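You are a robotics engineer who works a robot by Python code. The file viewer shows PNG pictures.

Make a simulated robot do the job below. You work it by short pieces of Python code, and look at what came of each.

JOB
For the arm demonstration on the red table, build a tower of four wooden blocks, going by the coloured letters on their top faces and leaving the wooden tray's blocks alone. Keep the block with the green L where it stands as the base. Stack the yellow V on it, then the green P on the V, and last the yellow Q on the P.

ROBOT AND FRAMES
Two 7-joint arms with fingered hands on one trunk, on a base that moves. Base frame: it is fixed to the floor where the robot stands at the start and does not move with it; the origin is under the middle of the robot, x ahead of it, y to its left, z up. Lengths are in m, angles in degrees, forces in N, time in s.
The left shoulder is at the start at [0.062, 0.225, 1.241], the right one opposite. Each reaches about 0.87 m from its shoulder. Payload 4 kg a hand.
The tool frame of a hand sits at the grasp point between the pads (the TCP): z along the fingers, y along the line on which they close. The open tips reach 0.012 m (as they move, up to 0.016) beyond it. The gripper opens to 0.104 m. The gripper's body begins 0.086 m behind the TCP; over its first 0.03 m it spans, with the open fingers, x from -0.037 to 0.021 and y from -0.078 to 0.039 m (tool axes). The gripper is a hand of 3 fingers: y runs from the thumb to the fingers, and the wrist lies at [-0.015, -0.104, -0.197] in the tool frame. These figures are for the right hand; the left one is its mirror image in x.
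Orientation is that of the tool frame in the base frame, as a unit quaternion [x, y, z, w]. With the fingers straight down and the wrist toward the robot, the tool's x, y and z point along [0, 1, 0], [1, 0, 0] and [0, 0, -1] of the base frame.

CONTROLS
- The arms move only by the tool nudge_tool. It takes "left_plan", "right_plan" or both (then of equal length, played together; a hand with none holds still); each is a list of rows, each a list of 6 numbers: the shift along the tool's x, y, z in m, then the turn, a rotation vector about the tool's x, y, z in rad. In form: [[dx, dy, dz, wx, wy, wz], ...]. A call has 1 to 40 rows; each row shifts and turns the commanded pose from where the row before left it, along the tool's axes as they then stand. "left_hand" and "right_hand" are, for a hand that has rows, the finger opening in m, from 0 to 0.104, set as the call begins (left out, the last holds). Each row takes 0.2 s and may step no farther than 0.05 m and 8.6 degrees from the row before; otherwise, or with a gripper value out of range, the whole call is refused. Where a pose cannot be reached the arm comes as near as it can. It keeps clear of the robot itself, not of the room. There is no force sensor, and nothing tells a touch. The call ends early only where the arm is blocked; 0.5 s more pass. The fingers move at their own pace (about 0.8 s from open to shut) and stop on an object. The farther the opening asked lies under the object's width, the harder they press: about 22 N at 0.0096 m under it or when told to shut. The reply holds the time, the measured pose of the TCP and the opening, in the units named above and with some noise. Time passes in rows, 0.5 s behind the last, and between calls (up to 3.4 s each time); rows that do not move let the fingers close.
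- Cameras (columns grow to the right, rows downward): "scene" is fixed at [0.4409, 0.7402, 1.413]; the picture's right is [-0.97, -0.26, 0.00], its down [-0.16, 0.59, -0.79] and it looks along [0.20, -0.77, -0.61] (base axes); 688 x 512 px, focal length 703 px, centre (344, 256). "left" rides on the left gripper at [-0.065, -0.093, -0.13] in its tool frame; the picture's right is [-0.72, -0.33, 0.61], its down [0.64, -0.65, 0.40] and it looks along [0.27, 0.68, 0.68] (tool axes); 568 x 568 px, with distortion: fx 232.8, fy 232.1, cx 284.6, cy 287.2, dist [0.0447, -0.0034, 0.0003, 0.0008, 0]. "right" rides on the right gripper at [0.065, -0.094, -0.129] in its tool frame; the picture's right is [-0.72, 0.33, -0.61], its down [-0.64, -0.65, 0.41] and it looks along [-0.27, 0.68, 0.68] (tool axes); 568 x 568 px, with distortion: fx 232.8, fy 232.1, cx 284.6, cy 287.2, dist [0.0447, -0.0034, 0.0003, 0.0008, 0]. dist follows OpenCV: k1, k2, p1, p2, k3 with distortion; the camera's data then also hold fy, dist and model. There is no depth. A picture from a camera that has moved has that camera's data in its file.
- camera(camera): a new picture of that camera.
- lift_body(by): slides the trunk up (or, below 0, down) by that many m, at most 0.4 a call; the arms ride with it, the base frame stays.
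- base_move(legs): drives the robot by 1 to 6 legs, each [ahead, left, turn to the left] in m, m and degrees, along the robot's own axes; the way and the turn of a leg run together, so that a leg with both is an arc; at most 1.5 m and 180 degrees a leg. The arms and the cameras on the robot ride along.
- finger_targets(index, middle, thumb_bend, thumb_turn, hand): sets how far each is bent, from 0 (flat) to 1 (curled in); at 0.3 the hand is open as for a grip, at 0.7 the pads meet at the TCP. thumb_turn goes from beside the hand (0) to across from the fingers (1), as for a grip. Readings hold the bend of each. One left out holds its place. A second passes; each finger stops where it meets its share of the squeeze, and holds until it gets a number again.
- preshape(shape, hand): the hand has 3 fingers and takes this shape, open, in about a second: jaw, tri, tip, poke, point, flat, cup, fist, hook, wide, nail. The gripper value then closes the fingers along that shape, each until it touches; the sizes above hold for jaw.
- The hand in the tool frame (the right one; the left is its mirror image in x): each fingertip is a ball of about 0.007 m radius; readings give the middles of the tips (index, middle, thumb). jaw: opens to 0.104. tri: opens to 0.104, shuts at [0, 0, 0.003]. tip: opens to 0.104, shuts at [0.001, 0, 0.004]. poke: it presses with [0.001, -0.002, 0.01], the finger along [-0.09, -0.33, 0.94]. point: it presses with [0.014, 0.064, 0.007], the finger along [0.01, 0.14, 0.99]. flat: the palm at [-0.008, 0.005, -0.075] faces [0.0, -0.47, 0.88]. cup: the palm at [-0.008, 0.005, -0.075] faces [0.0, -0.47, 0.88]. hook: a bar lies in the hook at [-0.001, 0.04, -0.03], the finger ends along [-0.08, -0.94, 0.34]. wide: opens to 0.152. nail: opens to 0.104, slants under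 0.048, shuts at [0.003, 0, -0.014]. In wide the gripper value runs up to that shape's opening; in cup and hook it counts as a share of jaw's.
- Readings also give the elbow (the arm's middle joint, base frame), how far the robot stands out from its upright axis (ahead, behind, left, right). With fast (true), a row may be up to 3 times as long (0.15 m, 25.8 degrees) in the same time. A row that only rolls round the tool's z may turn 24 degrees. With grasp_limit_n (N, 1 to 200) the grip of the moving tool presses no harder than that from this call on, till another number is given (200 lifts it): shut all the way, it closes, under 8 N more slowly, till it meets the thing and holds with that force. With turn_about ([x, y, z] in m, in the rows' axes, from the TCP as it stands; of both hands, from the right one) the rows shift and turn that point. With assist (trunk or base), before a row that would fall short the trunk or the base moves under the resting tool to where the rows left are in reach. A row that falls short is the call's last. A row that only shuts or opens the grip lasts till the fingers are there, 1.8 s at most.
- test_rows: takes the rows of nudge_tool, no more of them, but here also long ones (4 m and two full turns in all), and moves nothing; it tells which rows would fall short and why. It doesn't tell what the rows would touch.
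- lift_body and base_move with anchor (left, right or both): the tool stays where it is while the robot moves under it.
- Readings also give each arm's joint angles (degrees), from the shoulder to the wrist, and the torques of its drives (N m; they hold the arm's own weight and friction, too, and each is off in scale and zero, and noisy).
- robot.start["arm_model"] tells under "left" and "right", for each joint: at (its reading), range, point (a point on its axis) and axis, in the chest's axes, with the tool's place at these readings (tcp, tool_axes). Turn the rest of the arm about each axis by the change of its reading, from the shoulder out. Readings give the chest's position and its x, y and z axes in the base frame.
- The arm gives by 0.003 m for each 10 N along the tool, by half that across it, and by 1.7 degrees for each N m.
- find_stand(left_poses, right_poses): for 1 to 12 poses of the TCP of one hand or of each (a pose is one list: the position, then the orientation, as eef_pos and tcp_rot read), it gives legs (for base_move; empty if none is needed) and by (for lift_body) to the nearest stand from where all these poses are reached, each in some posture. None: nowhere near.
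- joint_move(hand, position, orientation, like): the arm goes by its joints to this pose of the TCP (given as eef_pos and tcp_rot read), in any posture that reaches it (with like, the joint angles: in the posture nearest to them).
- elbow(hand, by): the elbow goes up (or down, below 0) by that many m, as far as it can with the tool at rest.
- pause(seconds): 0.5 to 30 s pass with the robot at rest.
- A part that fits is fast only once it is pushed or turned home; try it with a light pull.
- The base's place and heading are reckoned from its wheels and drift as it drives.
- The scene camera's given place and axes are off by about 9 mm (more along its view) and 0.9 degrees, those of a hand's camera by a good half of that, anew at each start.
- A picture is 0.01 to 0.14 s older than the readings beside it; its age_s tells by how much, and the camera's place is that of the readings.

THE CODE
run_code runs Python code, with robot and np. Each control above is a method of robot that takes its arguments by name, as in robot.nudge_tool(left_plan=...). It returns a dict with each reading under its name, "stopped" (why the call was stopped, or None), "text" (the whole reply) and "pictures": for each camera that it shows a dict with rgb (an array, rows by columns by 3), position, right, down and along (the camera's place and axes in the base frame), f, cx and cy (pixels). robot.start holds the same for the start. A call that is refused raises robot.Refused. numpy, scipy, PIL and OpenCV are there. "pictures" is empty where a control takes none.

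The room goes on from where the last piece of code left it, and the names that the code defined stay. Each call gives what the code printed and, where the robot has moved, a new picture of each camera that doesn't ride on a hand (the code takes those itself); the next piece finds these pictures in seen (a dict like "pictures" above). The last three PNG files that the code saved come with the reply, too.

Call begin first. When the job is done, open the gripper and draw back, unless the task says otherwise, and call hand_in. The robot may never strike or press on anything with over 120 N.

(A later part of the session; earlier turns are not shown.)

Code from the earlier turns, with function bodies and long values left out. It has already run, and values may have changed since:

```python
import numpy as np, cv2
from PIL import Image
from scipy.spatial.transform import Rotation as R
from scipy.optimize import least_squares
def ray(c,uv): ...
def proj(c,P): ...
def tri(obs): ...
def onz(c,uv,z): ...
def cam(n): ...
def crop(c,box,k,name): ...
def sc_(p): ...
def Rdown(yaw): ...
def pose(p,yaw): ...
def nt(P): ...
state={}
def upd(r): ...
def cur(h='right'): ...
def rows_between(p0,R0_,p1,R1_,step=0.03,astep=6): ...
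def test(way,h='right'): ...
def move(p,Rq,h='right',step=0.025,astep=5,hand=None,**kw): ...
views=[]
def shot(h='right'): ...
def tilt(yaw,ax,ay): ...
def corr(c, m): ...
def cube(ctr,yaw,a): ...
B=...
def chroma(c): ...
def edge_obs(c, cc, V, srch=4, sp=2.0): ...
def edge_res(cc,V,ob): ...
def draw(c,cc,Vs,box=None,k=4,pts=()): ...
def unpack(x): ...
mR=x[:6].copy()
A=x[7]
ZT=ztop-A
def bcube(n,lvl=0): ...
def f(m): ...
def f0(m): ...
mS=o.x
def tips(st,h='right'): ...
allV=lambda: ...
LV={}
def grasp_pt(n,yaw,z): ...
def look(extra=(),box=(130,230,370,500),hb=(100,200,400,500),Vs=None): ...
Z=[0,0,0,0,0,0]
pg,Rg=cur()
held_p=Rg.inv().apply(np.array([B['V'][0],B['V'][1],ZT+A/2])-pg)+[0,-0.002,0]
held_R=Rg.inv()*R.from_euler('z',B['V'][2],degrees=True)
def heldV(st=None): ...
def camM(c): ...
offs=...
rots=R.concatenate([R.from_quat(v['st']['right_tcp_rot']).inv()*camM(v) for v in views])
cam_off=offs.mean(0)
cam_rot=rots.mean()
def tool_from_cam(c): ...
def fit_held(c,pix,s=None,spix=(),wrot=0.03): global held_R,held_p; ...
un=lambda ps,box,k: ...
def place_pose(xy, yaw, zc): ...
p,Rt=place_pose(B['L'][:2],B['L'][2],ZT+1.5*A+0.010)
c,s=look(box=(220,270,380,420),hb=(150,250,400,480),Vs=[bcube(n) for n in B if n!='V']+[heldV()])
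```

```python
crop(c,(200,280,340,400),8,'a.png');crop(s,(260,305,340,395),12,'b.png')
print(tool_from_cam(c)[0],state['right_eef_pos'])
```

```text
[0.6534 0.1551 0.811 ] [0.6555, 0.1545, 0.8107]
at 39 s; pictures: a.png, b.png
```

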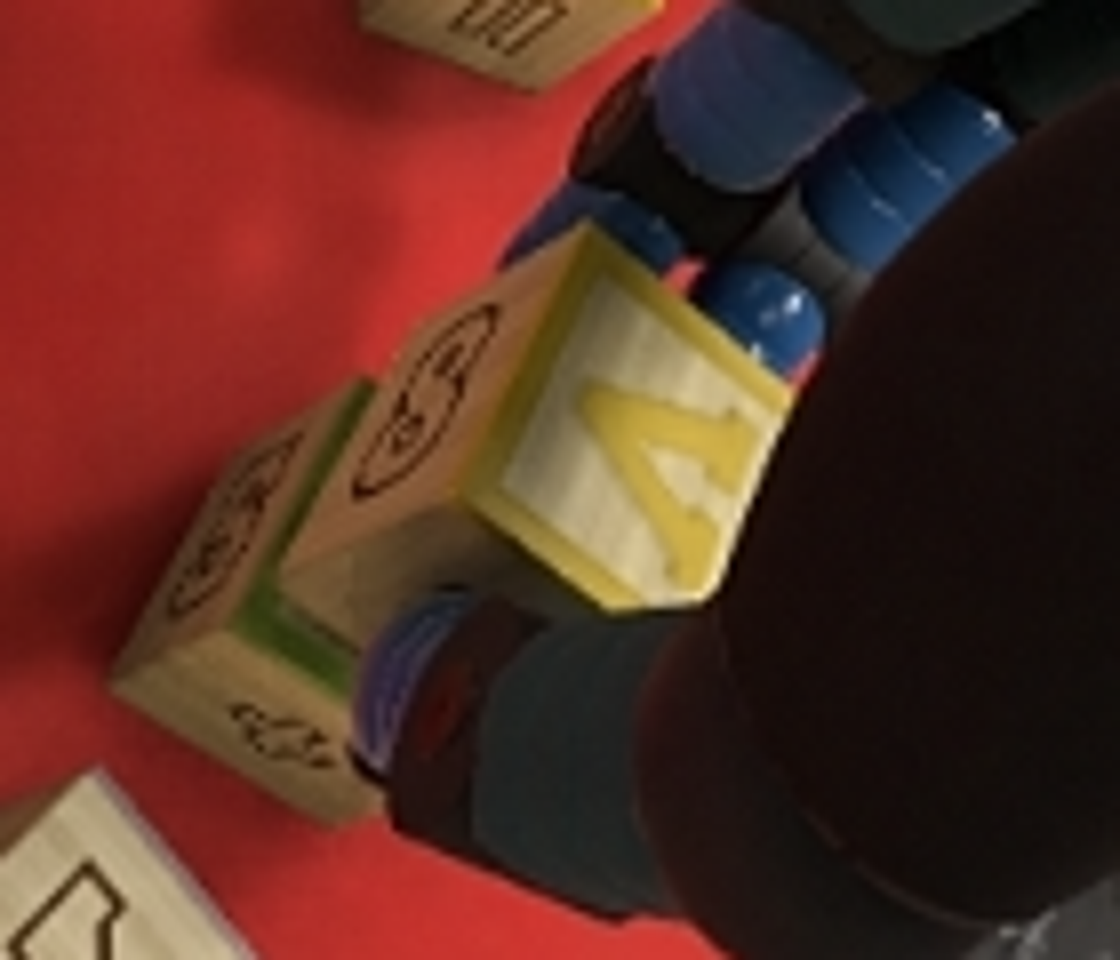

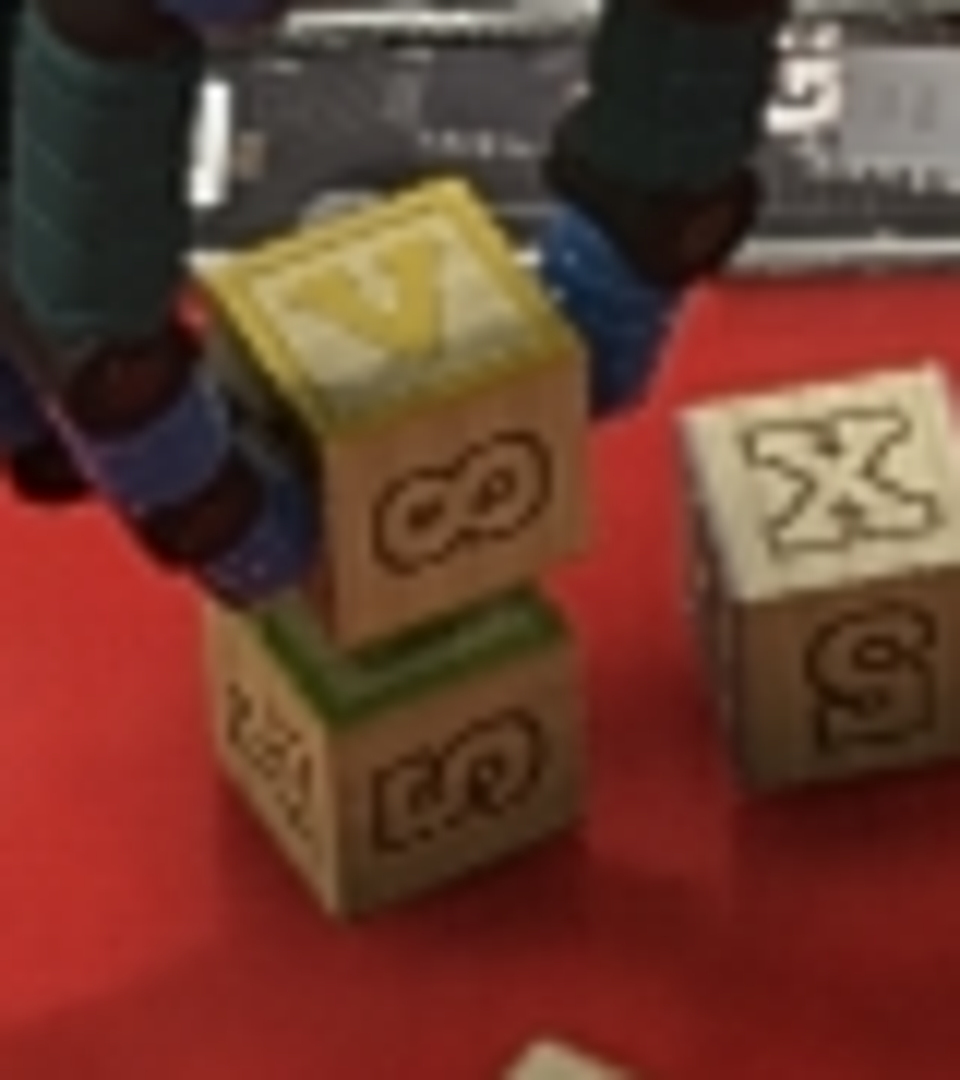

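```python
held_p=np.array([-0.002,-0.002,0.004])
fit_held(c,un([(590,217),(461,495),(798,390),(276,575),(418,322)],(200,280),8),s,un([(462,174),(588,345),(323,447),(192,268),(338,652),(592,550)],(260,305),12),wrot=0.2)
print(held_p,held_R.as_euler('xyz',degrees=True),state['right_fingertips'])
def heldC(c):
    p,Rt=tool_from_cam(c);return p+Rt.apply(held_p),Rt*held_R
def heldVc(c):
    q,Rq=heldC(c);return cube(q,Rq,A)
q,Rq=heldC(c);print(q,Rq.as_euler('xyz',degrees=True),B['L'],ZT+1.5*A)
Vs=[bcube('L'),bcube('X'),heldVc(c)]
Image.fromarray(draw(c,corr(c,mR),Vs,(200,280,340,400),8)).save('a.png')
Image.fromarray(draw(s,corr(s,mS),Vs,(260,305,340,395),10)).save('b.png')
```

```text
idx [6, 7, 5, 3, 2] d [-0.4949  2.1332  0.5434] [-0.1948  0.8706 -0.9952] res [-1.9 -1.5 -0.3 -0.4  7.3  3.  -0.1  1.2 -3.4 -1.5 -1.8  1.3 -0.5  0.6  0.5  1.1  0.1  2.1  0.5  1.5  0.1  0.9 -0.2  0.7  0.5 -0.   0.1 -0.1]
[-0.0025  0.0001  0.0045] [-179.4616   -0.1198   87.6905] [[0.006, 0.0178, 0.0034], [-0.0115, 0.0187, 0.0039], [0.0001, -0.0229, 0.003]]
[0.6552 0.1534 0.8064] [ 0.8574 -0.0959 45.3549] [np.float64(0.6577893021585143), np.float64(0.15104825951652728), np.float64(44.65278753122877)] 0.7935162755566367
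at 39 s; pictures: a.png, b.png
```

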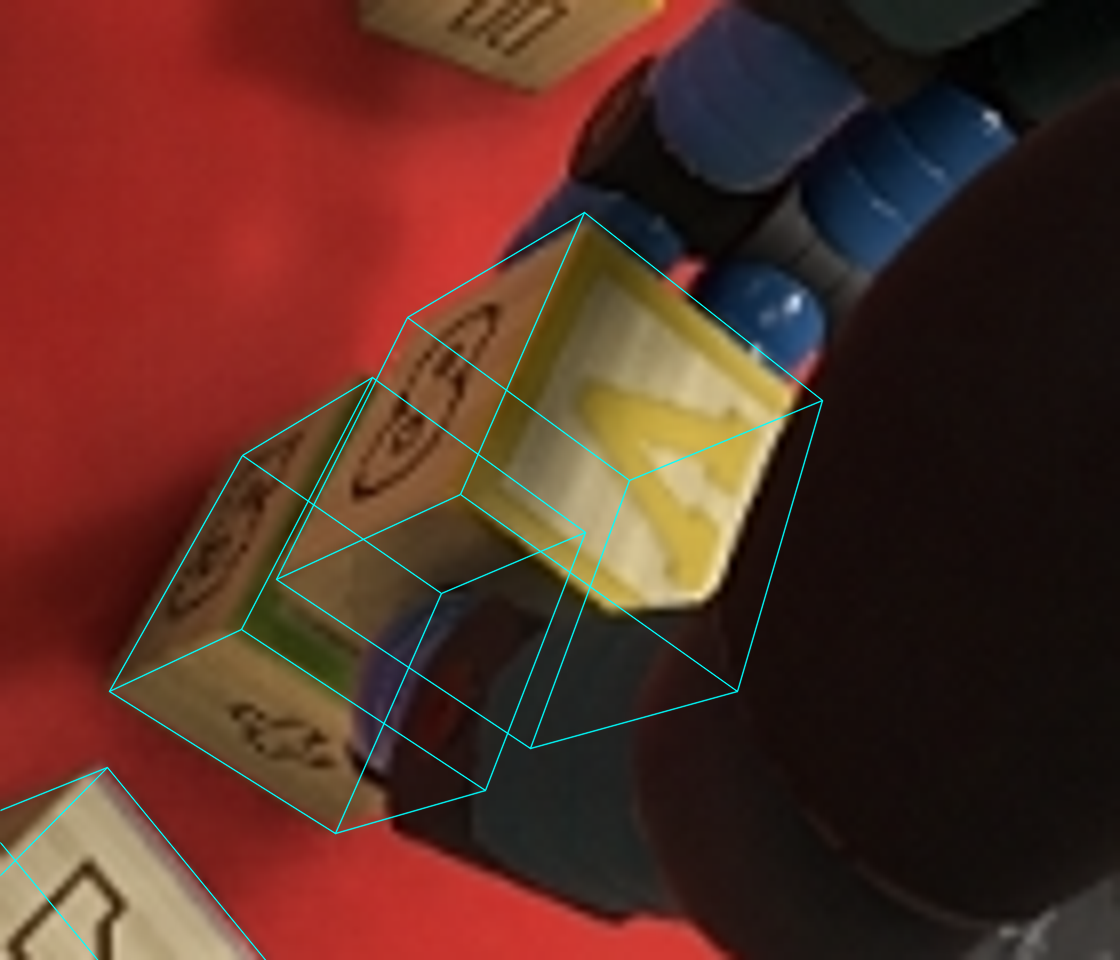

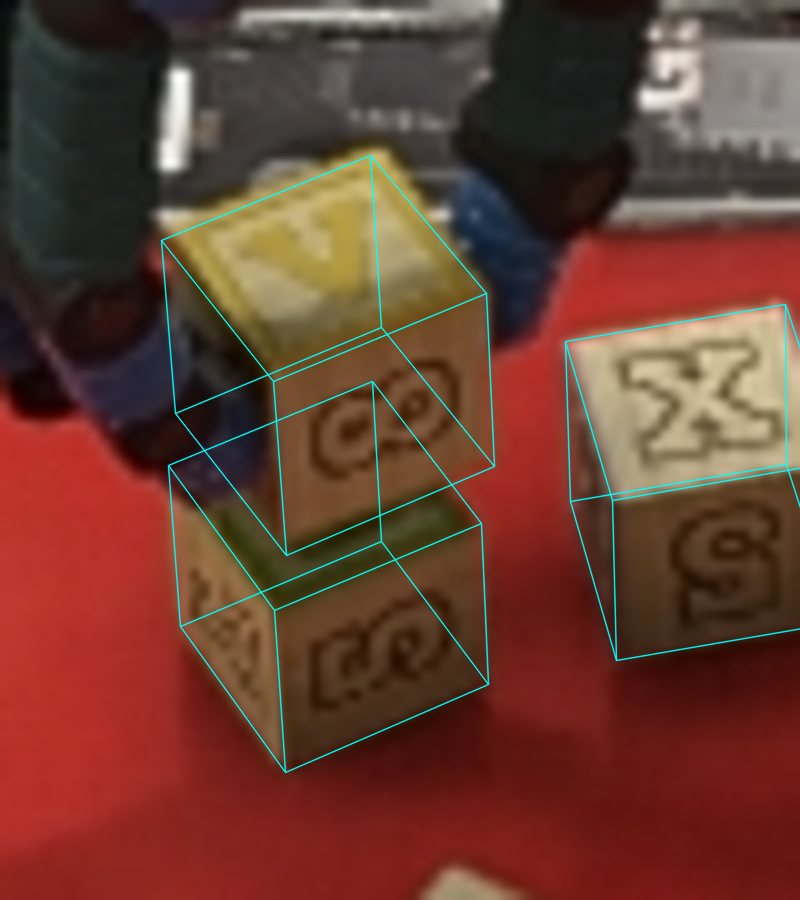

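```python
held_p=np.array([-0.002,-0.002,0.004])
fit_held(c,un([(590,217),(461,495),(276,575),(418,322)],(200,280),8),s,un([(462,174),(588,345),(323,447),(192,268),(338,652),(592,550)],(260,305),12),wrot=0.1)
q,Rq=heldC(c);print(held_p,q,Rq.as_euler('xyz',degrees=True))
def delta(d,dR=None,step=0.005,hand=None,**kw):
    p0,R0_=cur();R1_=R0_ if dR is None else dR*R0_
    rows=rows_between(p0,R0_,p0+np.array(d,float),R1_,step,3)
    a={'right_plan':rows}
    if hand is not None:a['right_hand']=hand
    r=upd(robot.nudge_tool(**a,**kw))
    if r['stopped']:print('STOPPED',r['stopped'])
    return r
def servo(c,xy,yaw,zc,rot=True):
    q,Rq=heldC(c);dR=R.from_euler('z',yaw,degrees=True)*Rq.inv()
    delta(np.array([xy[0],xy[1],zc])-q,dR if rot else None,step=0.004)
    upd(robot.pause(seconds=0.5));c=shot();q,Rq=heldC(c)
    print('held err mm',(q-[xy[0],xy[1],zc])*1000,Rq.as_euler('xyz',degrees=True),state['right_finger_gap']);return c
def two(c,Vs,sbox=(255,290,345,395)):
    s=cam('scene');a=draw(c,corr(c,mR),Vs,(200,280,340,420),6);b=draw(s,corr(s,mS),Vs,sbox,8)
    a0=draw(c,corr(c,mR),[],(200,280,340,420),6);b0=draw(s,corr(s,mS),[],sbox,8)
    H=max(a.shape[0],b.shape[0]);pad=lambda i:np.pad(i,((0,H-i.shape[0]),(0,0),(0,0)))
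    Image.fromarray(np.hstack([pad(a),pad(b)])).save('a.png');Image.fromarray(np.hstack([pad(a0),pad(b0)])).save('b.png');return s
c=servo(c,B['L'][:2],B['L'][2],ZT+1.5*A+0.004)
s=two(c,[bcube('L'),heldVc(c)])
```

```text
idx [6, 7, 3, 2] d [-0.7989  1.4164 -0.2103] [-0.4193 -0.3122  1.8287] res [ 1.1 -0.1 -0.5 -0.3  0.3  1.  -0.3 -0.4 -0.6  0.5 -0.1  0.3  0.5 -0.   0.9  0.6  0.2  0.3  0.2  0.5 -0.4  0.5 -0.2 -0.1 -0.1  0.3]
[-0.0028 -0.0006  0.0038] [0.6549 0.1527 0.8072] [ 0.5418 -0.4971 43.5244]
held err mm [ 0.8728 -0.0327 -0.5978] [-0.059  -0.0827 44.8272] 0.0253
at 40 s; pictures: scene, a.png, b.png
```

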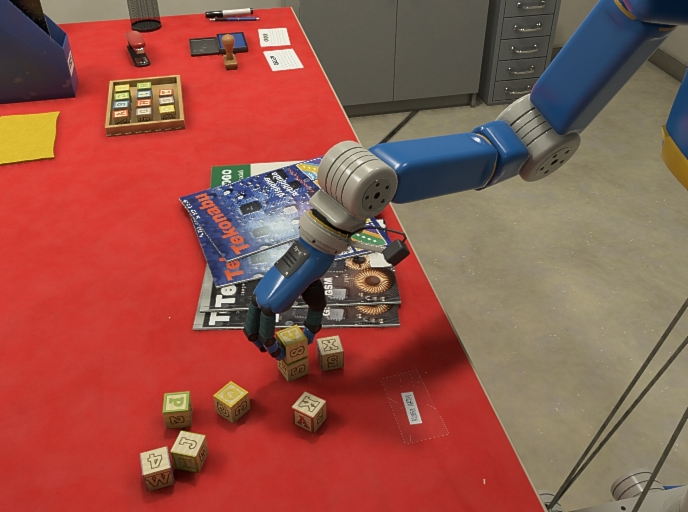

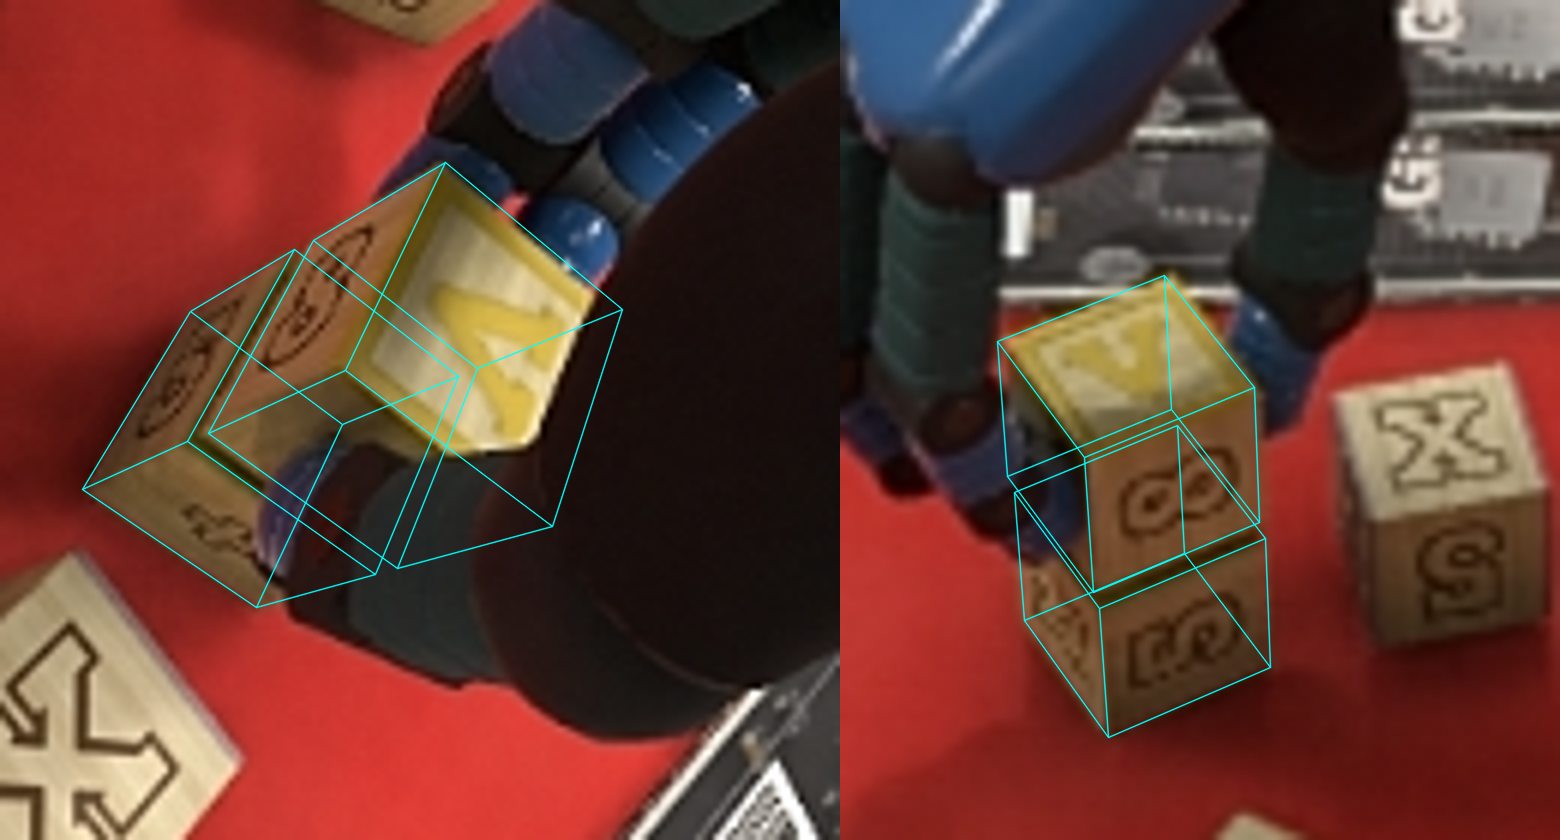

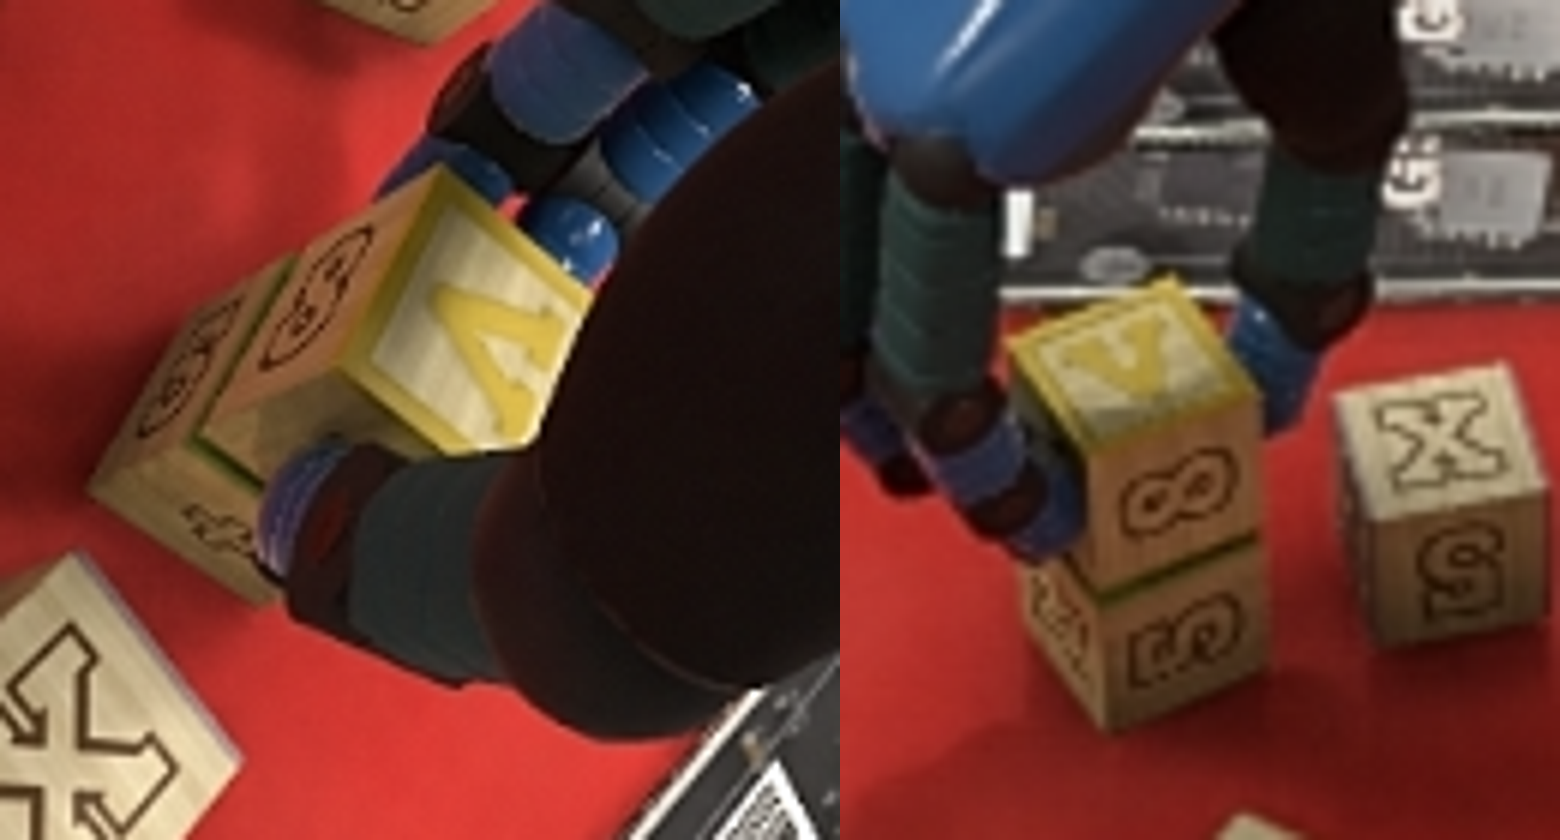

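```python
q,Rq=heldC(c)
delta([-0.0005,0,ZT+1.5*A-0.0005-q[2]],step=0.0015);upd(robot.pause(seconds=0.5));c=shot();q,Rq=heldC(c);print((q-[*B['L'][:2],ZT+1.5*A])*1000,state['right_finger_gap'])
s=two(c,[bcube('L'),heldVc(c)])
```

```text
[ 0.9366 -0.4105 -0.12  ] 0.0248
at 42 s; pictures: scene, a.png, b.png
```

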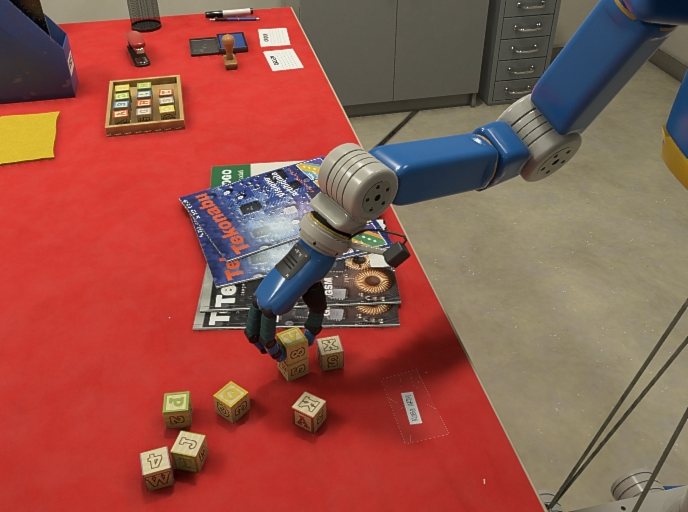

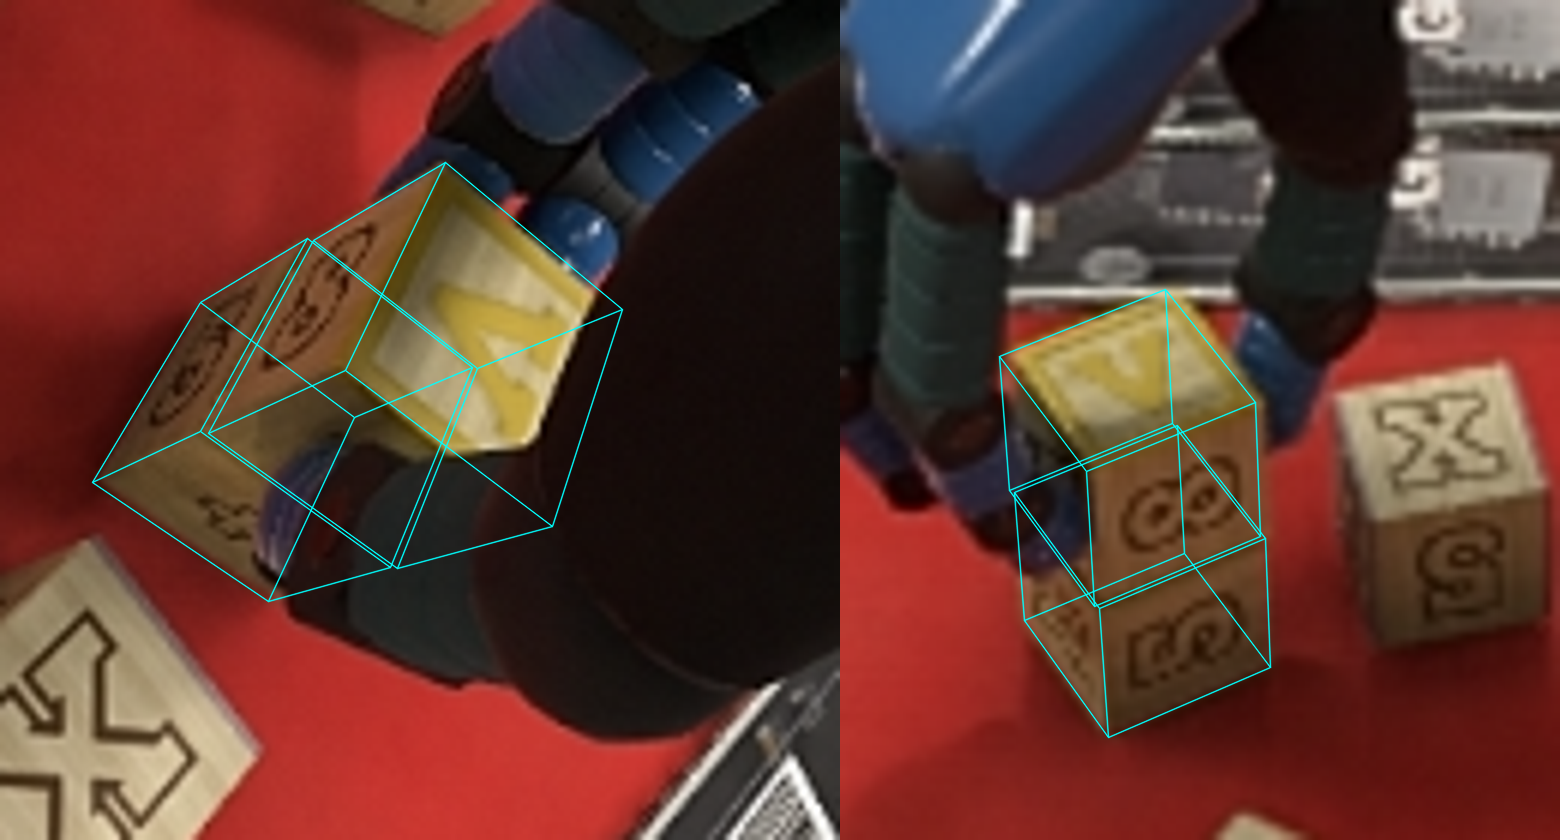

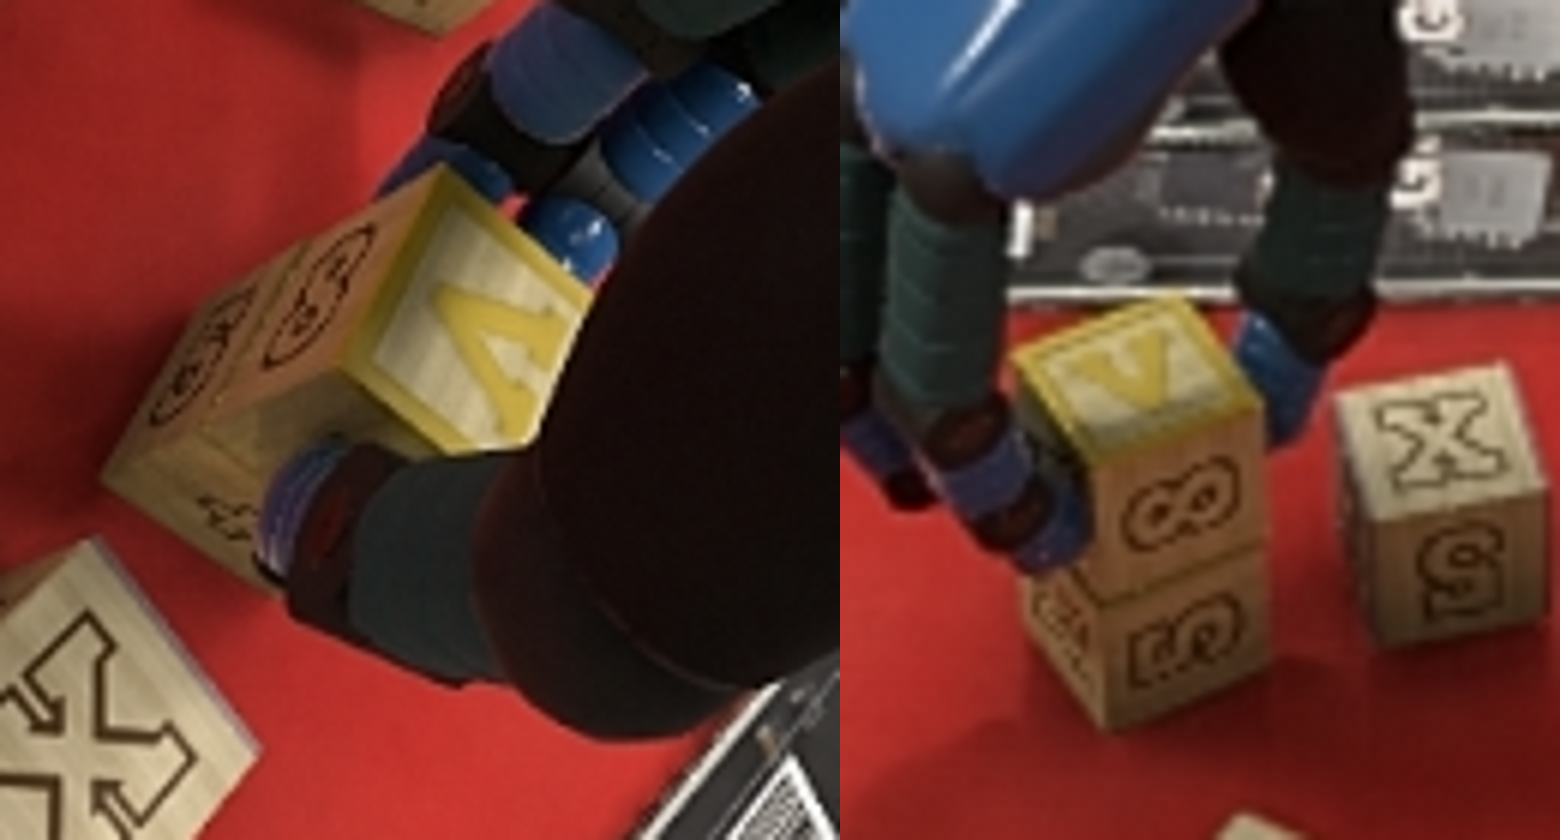

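```python
upd(robot.nudge_tool(right_plan=[Z]*3,right_hand=0.036));print(state['right_finger_gap'],state['right_fingertips'])
upd(robot.nudge_tool(right_plan=[Z]*2,right_hand=0.048));print(state['right_finger_gap'],state['right_fingertips'])
delta([0,0,0.06],step=0.01);upd(robot.pause(seconds=0.5))
B['V']=list(B['L']);LV['V']=1
c,s=look(box=(130,260,370,500))
```

```text
0.0356 [[0.006, 0.0255, 0.0036], [-0.0117, 0.0248, 0.004], [-0.0004, -0.0259, 0.0037]]
0.0457 [[0.0058, 0.0309, 0.0044], [-0.0107, 0.0306, 0.0044], [0.0002, -0.0316, 0.0027]]
at 46 s; pictures: scene, a.png
```

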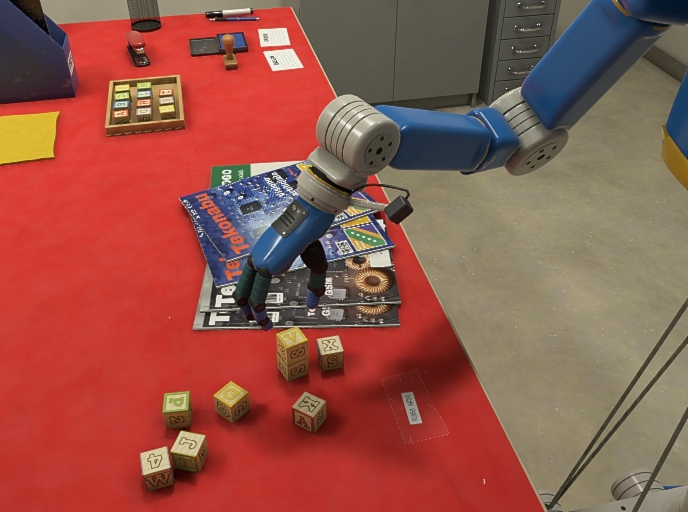

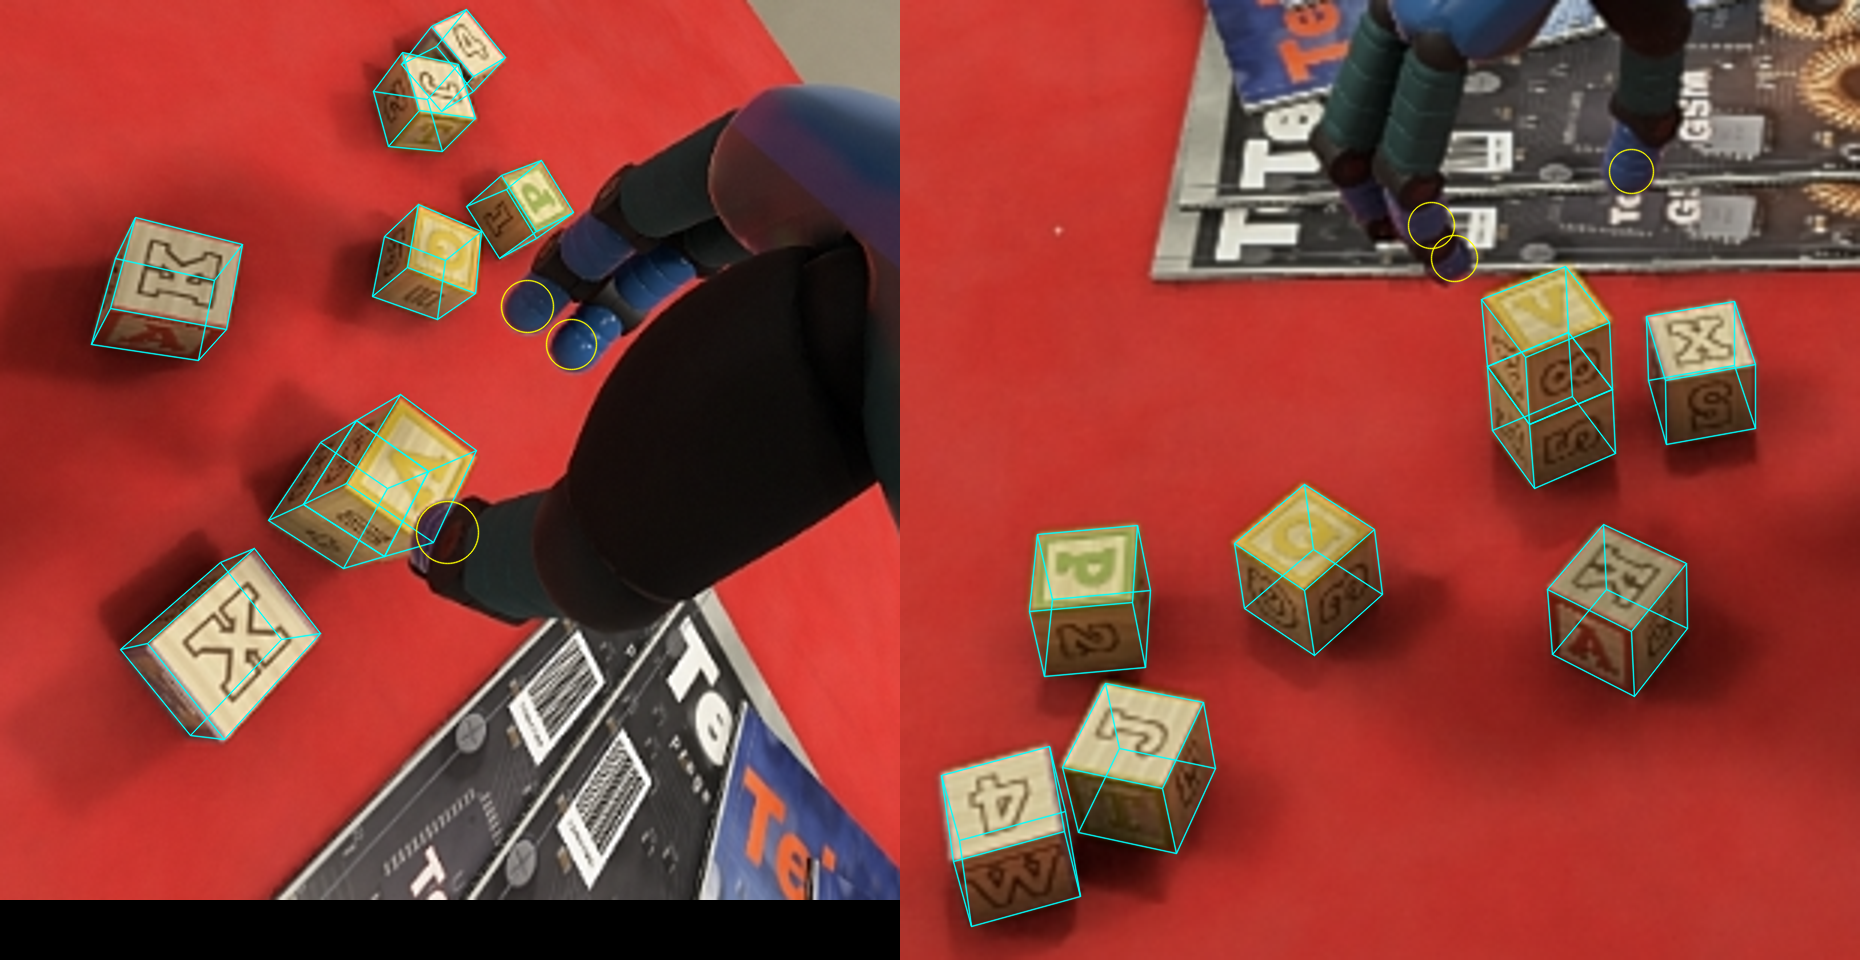

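```python
yp=B['P'][2]
def tool_now():
    c=shot();return c,tool_from_cam(c)
def goto(p,Rq,step=0.005):
    c,(p0,R0_)=tool_now()
    if not isinstance(Rq,R):Rq=Rdown(Rq)
    delta(p-p0,Rq*R0_.inv(),step=step);upd(robot.pause(seconds=0.5))
    c,(p0,R0_)=tool_now();print('tool',p0,'err tool axes mm',Rq.inv().apply(p0-p)*1000,np.degrees((R0_*Rq.inv()).as_rotvec()));return c
gP=np.array([B['P'][0],B['P'][1],0])+Rdown(yp).apply([0.0028,0.002,0])
move(gP+[0,0,0.855],yp,hand=0.041,step=0.02)
move(gP+[0,0,0.81],yp,step=0.015)
goto(gP+[0,0,0.795],yp)
print(state['right_finger_gap'],state['right_fingertips'])
c,s=look(box=(110,310,290,500))
```

```text
at [0.7692 0.2595 0.8541] err mm [-0.2 -2.4 -0.9] rot err [-0.25  0.04  0.03] gap 0.0417 stopped None
at [0.7685 0.2632 0.8091] err mm [-0.9  1.3 -0.9] rot err [ 0.29  0.22 -0.06] gap 0.0417 stopped None
tool [0.769  0.2623 0.7949] err tool axes mm [ 0.4797 -0.2819  0.1143] [ 0.2114 -0.1429 -0.0723]
0.0417 [[0.0057, 0.0262, 0.0041], [-0.0114, 0.0269, 0.0033], [0.0001, -0.0283, 0.0026]]
at 51 s; pictures: scene, a.png
```

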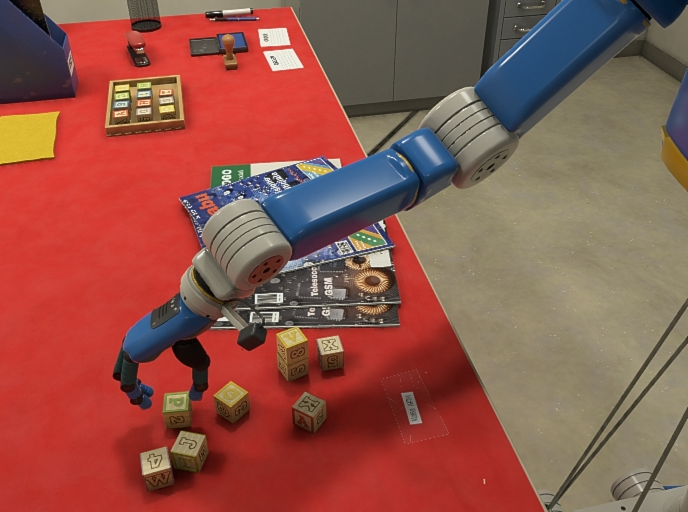

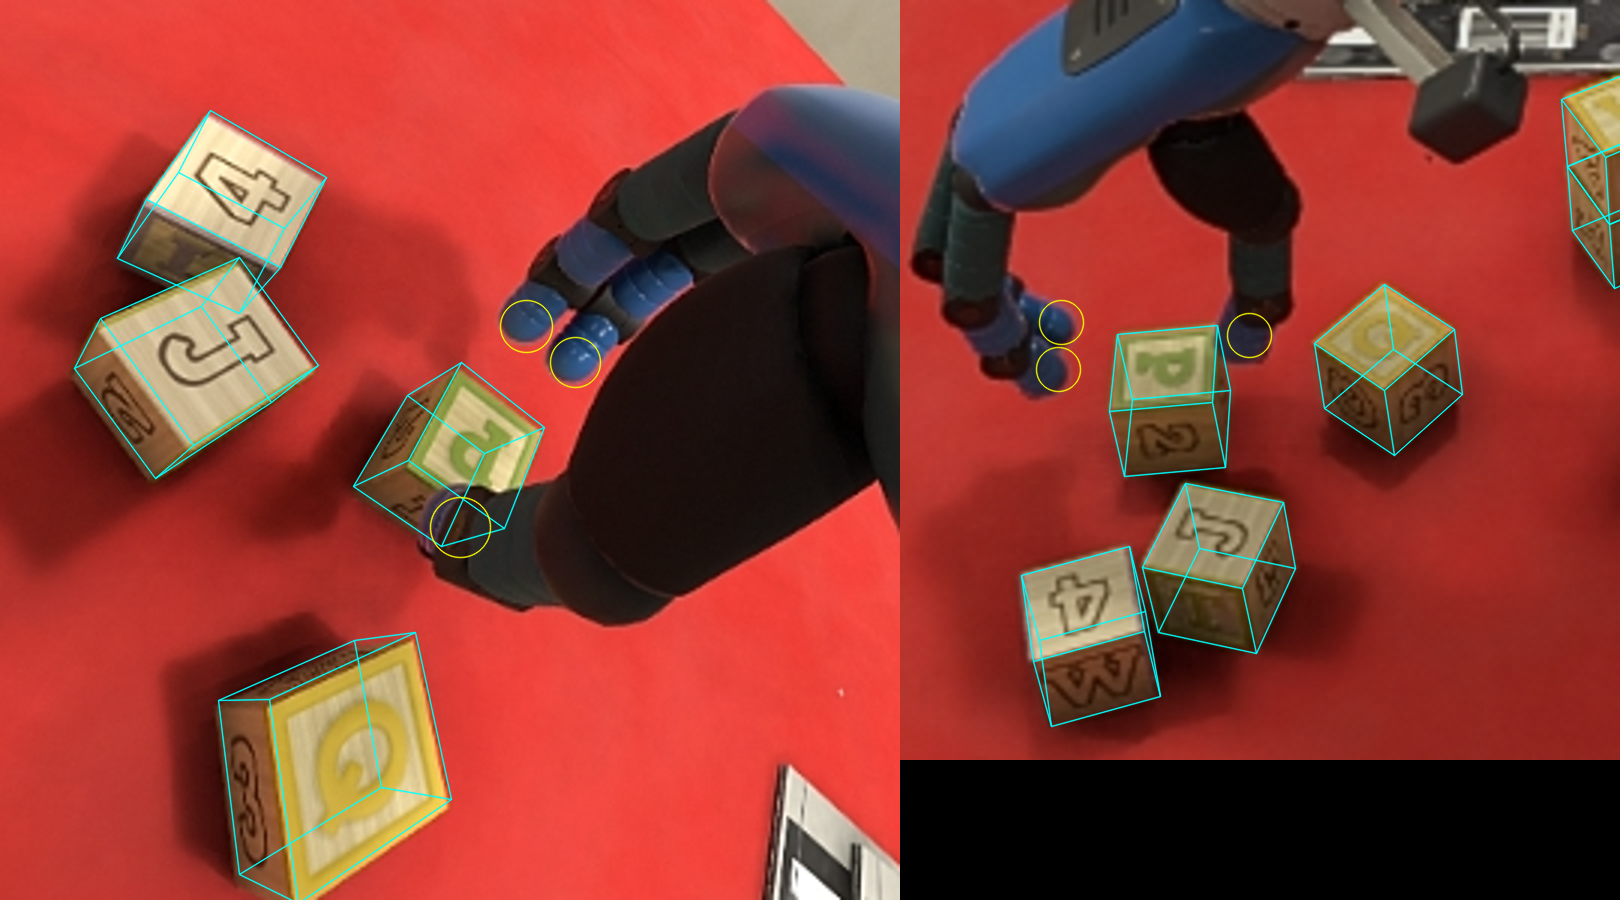

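```python
gP=np.array([B['P'][0],B['P'][1],0])+Rdown(yp).apply([0.0023,0.0012,0])
goto(gP+[0,0,0.781],yp,step=0.004)
goto(gP+[0,0,0.770],yp,step=0.003)
c,s=look(box=(110,330,290,500))
```

```text
tool [0.7689 0.2627 0.7807] err tool axes mm [1.4677 0.5754 0.2533] [ 0.177  -0.2182 -0.0435]
tool [0.7691 0.2593 0.7699] err tool axes mm [-1.8158 -0.3774  0.1137] [-0.0016  0.2776 -0.0999]
at 54 s; pictures: scene, a.png
```

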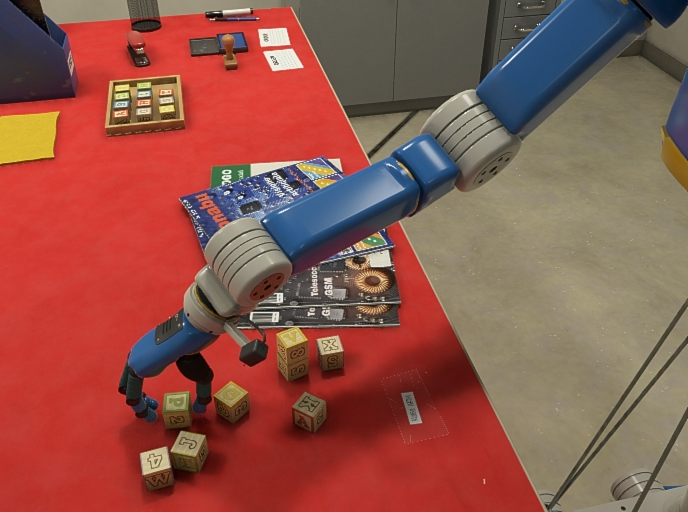

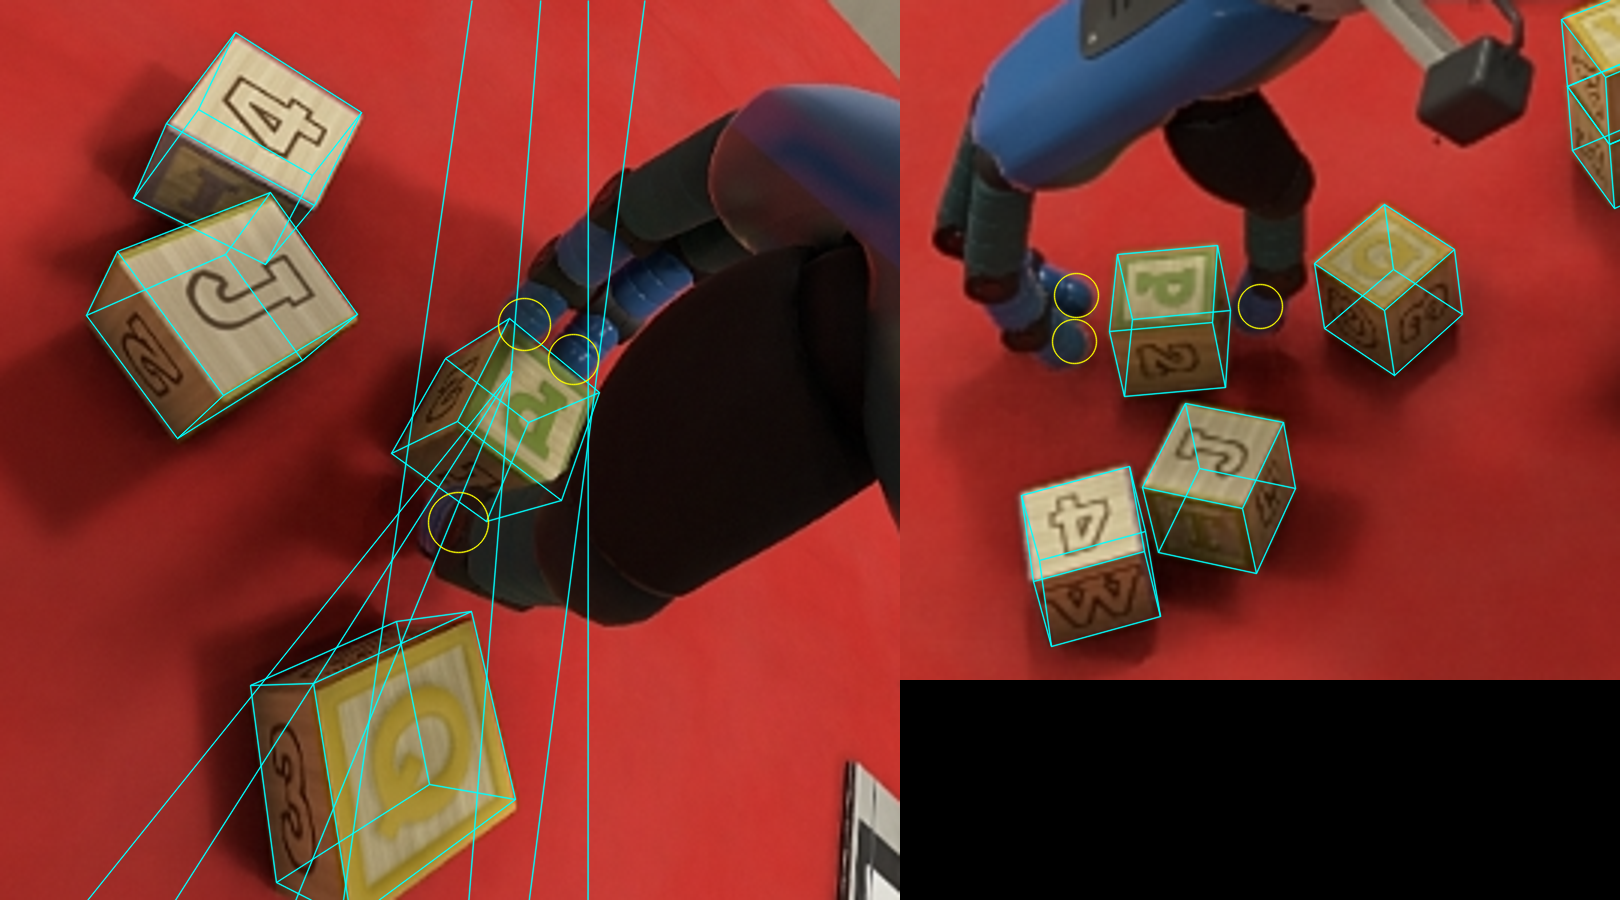

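```python
upd(robot.nudge_tool(right_plan=[[0.0012,0,0.0005,0,0,0]]))
upd(robot.nudge_tool(right_plan=[Z]*4,right_hand=0.0,grasp_limit_n=8));upd(robot.pause(seconds=0.5))
print(state['right_finger_gap'],state['right_fingertips'])
c,(pg,Rg)=tool_now()
held_p=Rg.inv().apply(np.array([B['P'][0],B['P'][1],ZT+A/2])-pg);held_R=Rg.inv()*R.from_euler('z',B['P'][2],degrees=True);print(held_p)
delta([0,0,0.025],step=0.006);delta([0,0,0.065],step=0.015);upd(robot.pause(seconds=0.5))
print(state['right_finger_gap'],state['right_fingertips'])
c=shot()
s=two(c,[heldVc(c),bcube('Q')],sbox=(120,320,250,425))
```

```text
0.0255 [[0.0062, 0.0179, 0.0044], [-0.011, 0.0184, 0.004], [0.0004, -0.022, 0.0023]]
[-0.0012 -0.001   0.0058]
0.025 [[0.0061, 0.0187, 0.0037], [-0.011, 0.0184, 0.004], [0.0004, -0.022, 0.0023]]
at 60 s; pictures: scene, a.png, b.png
```

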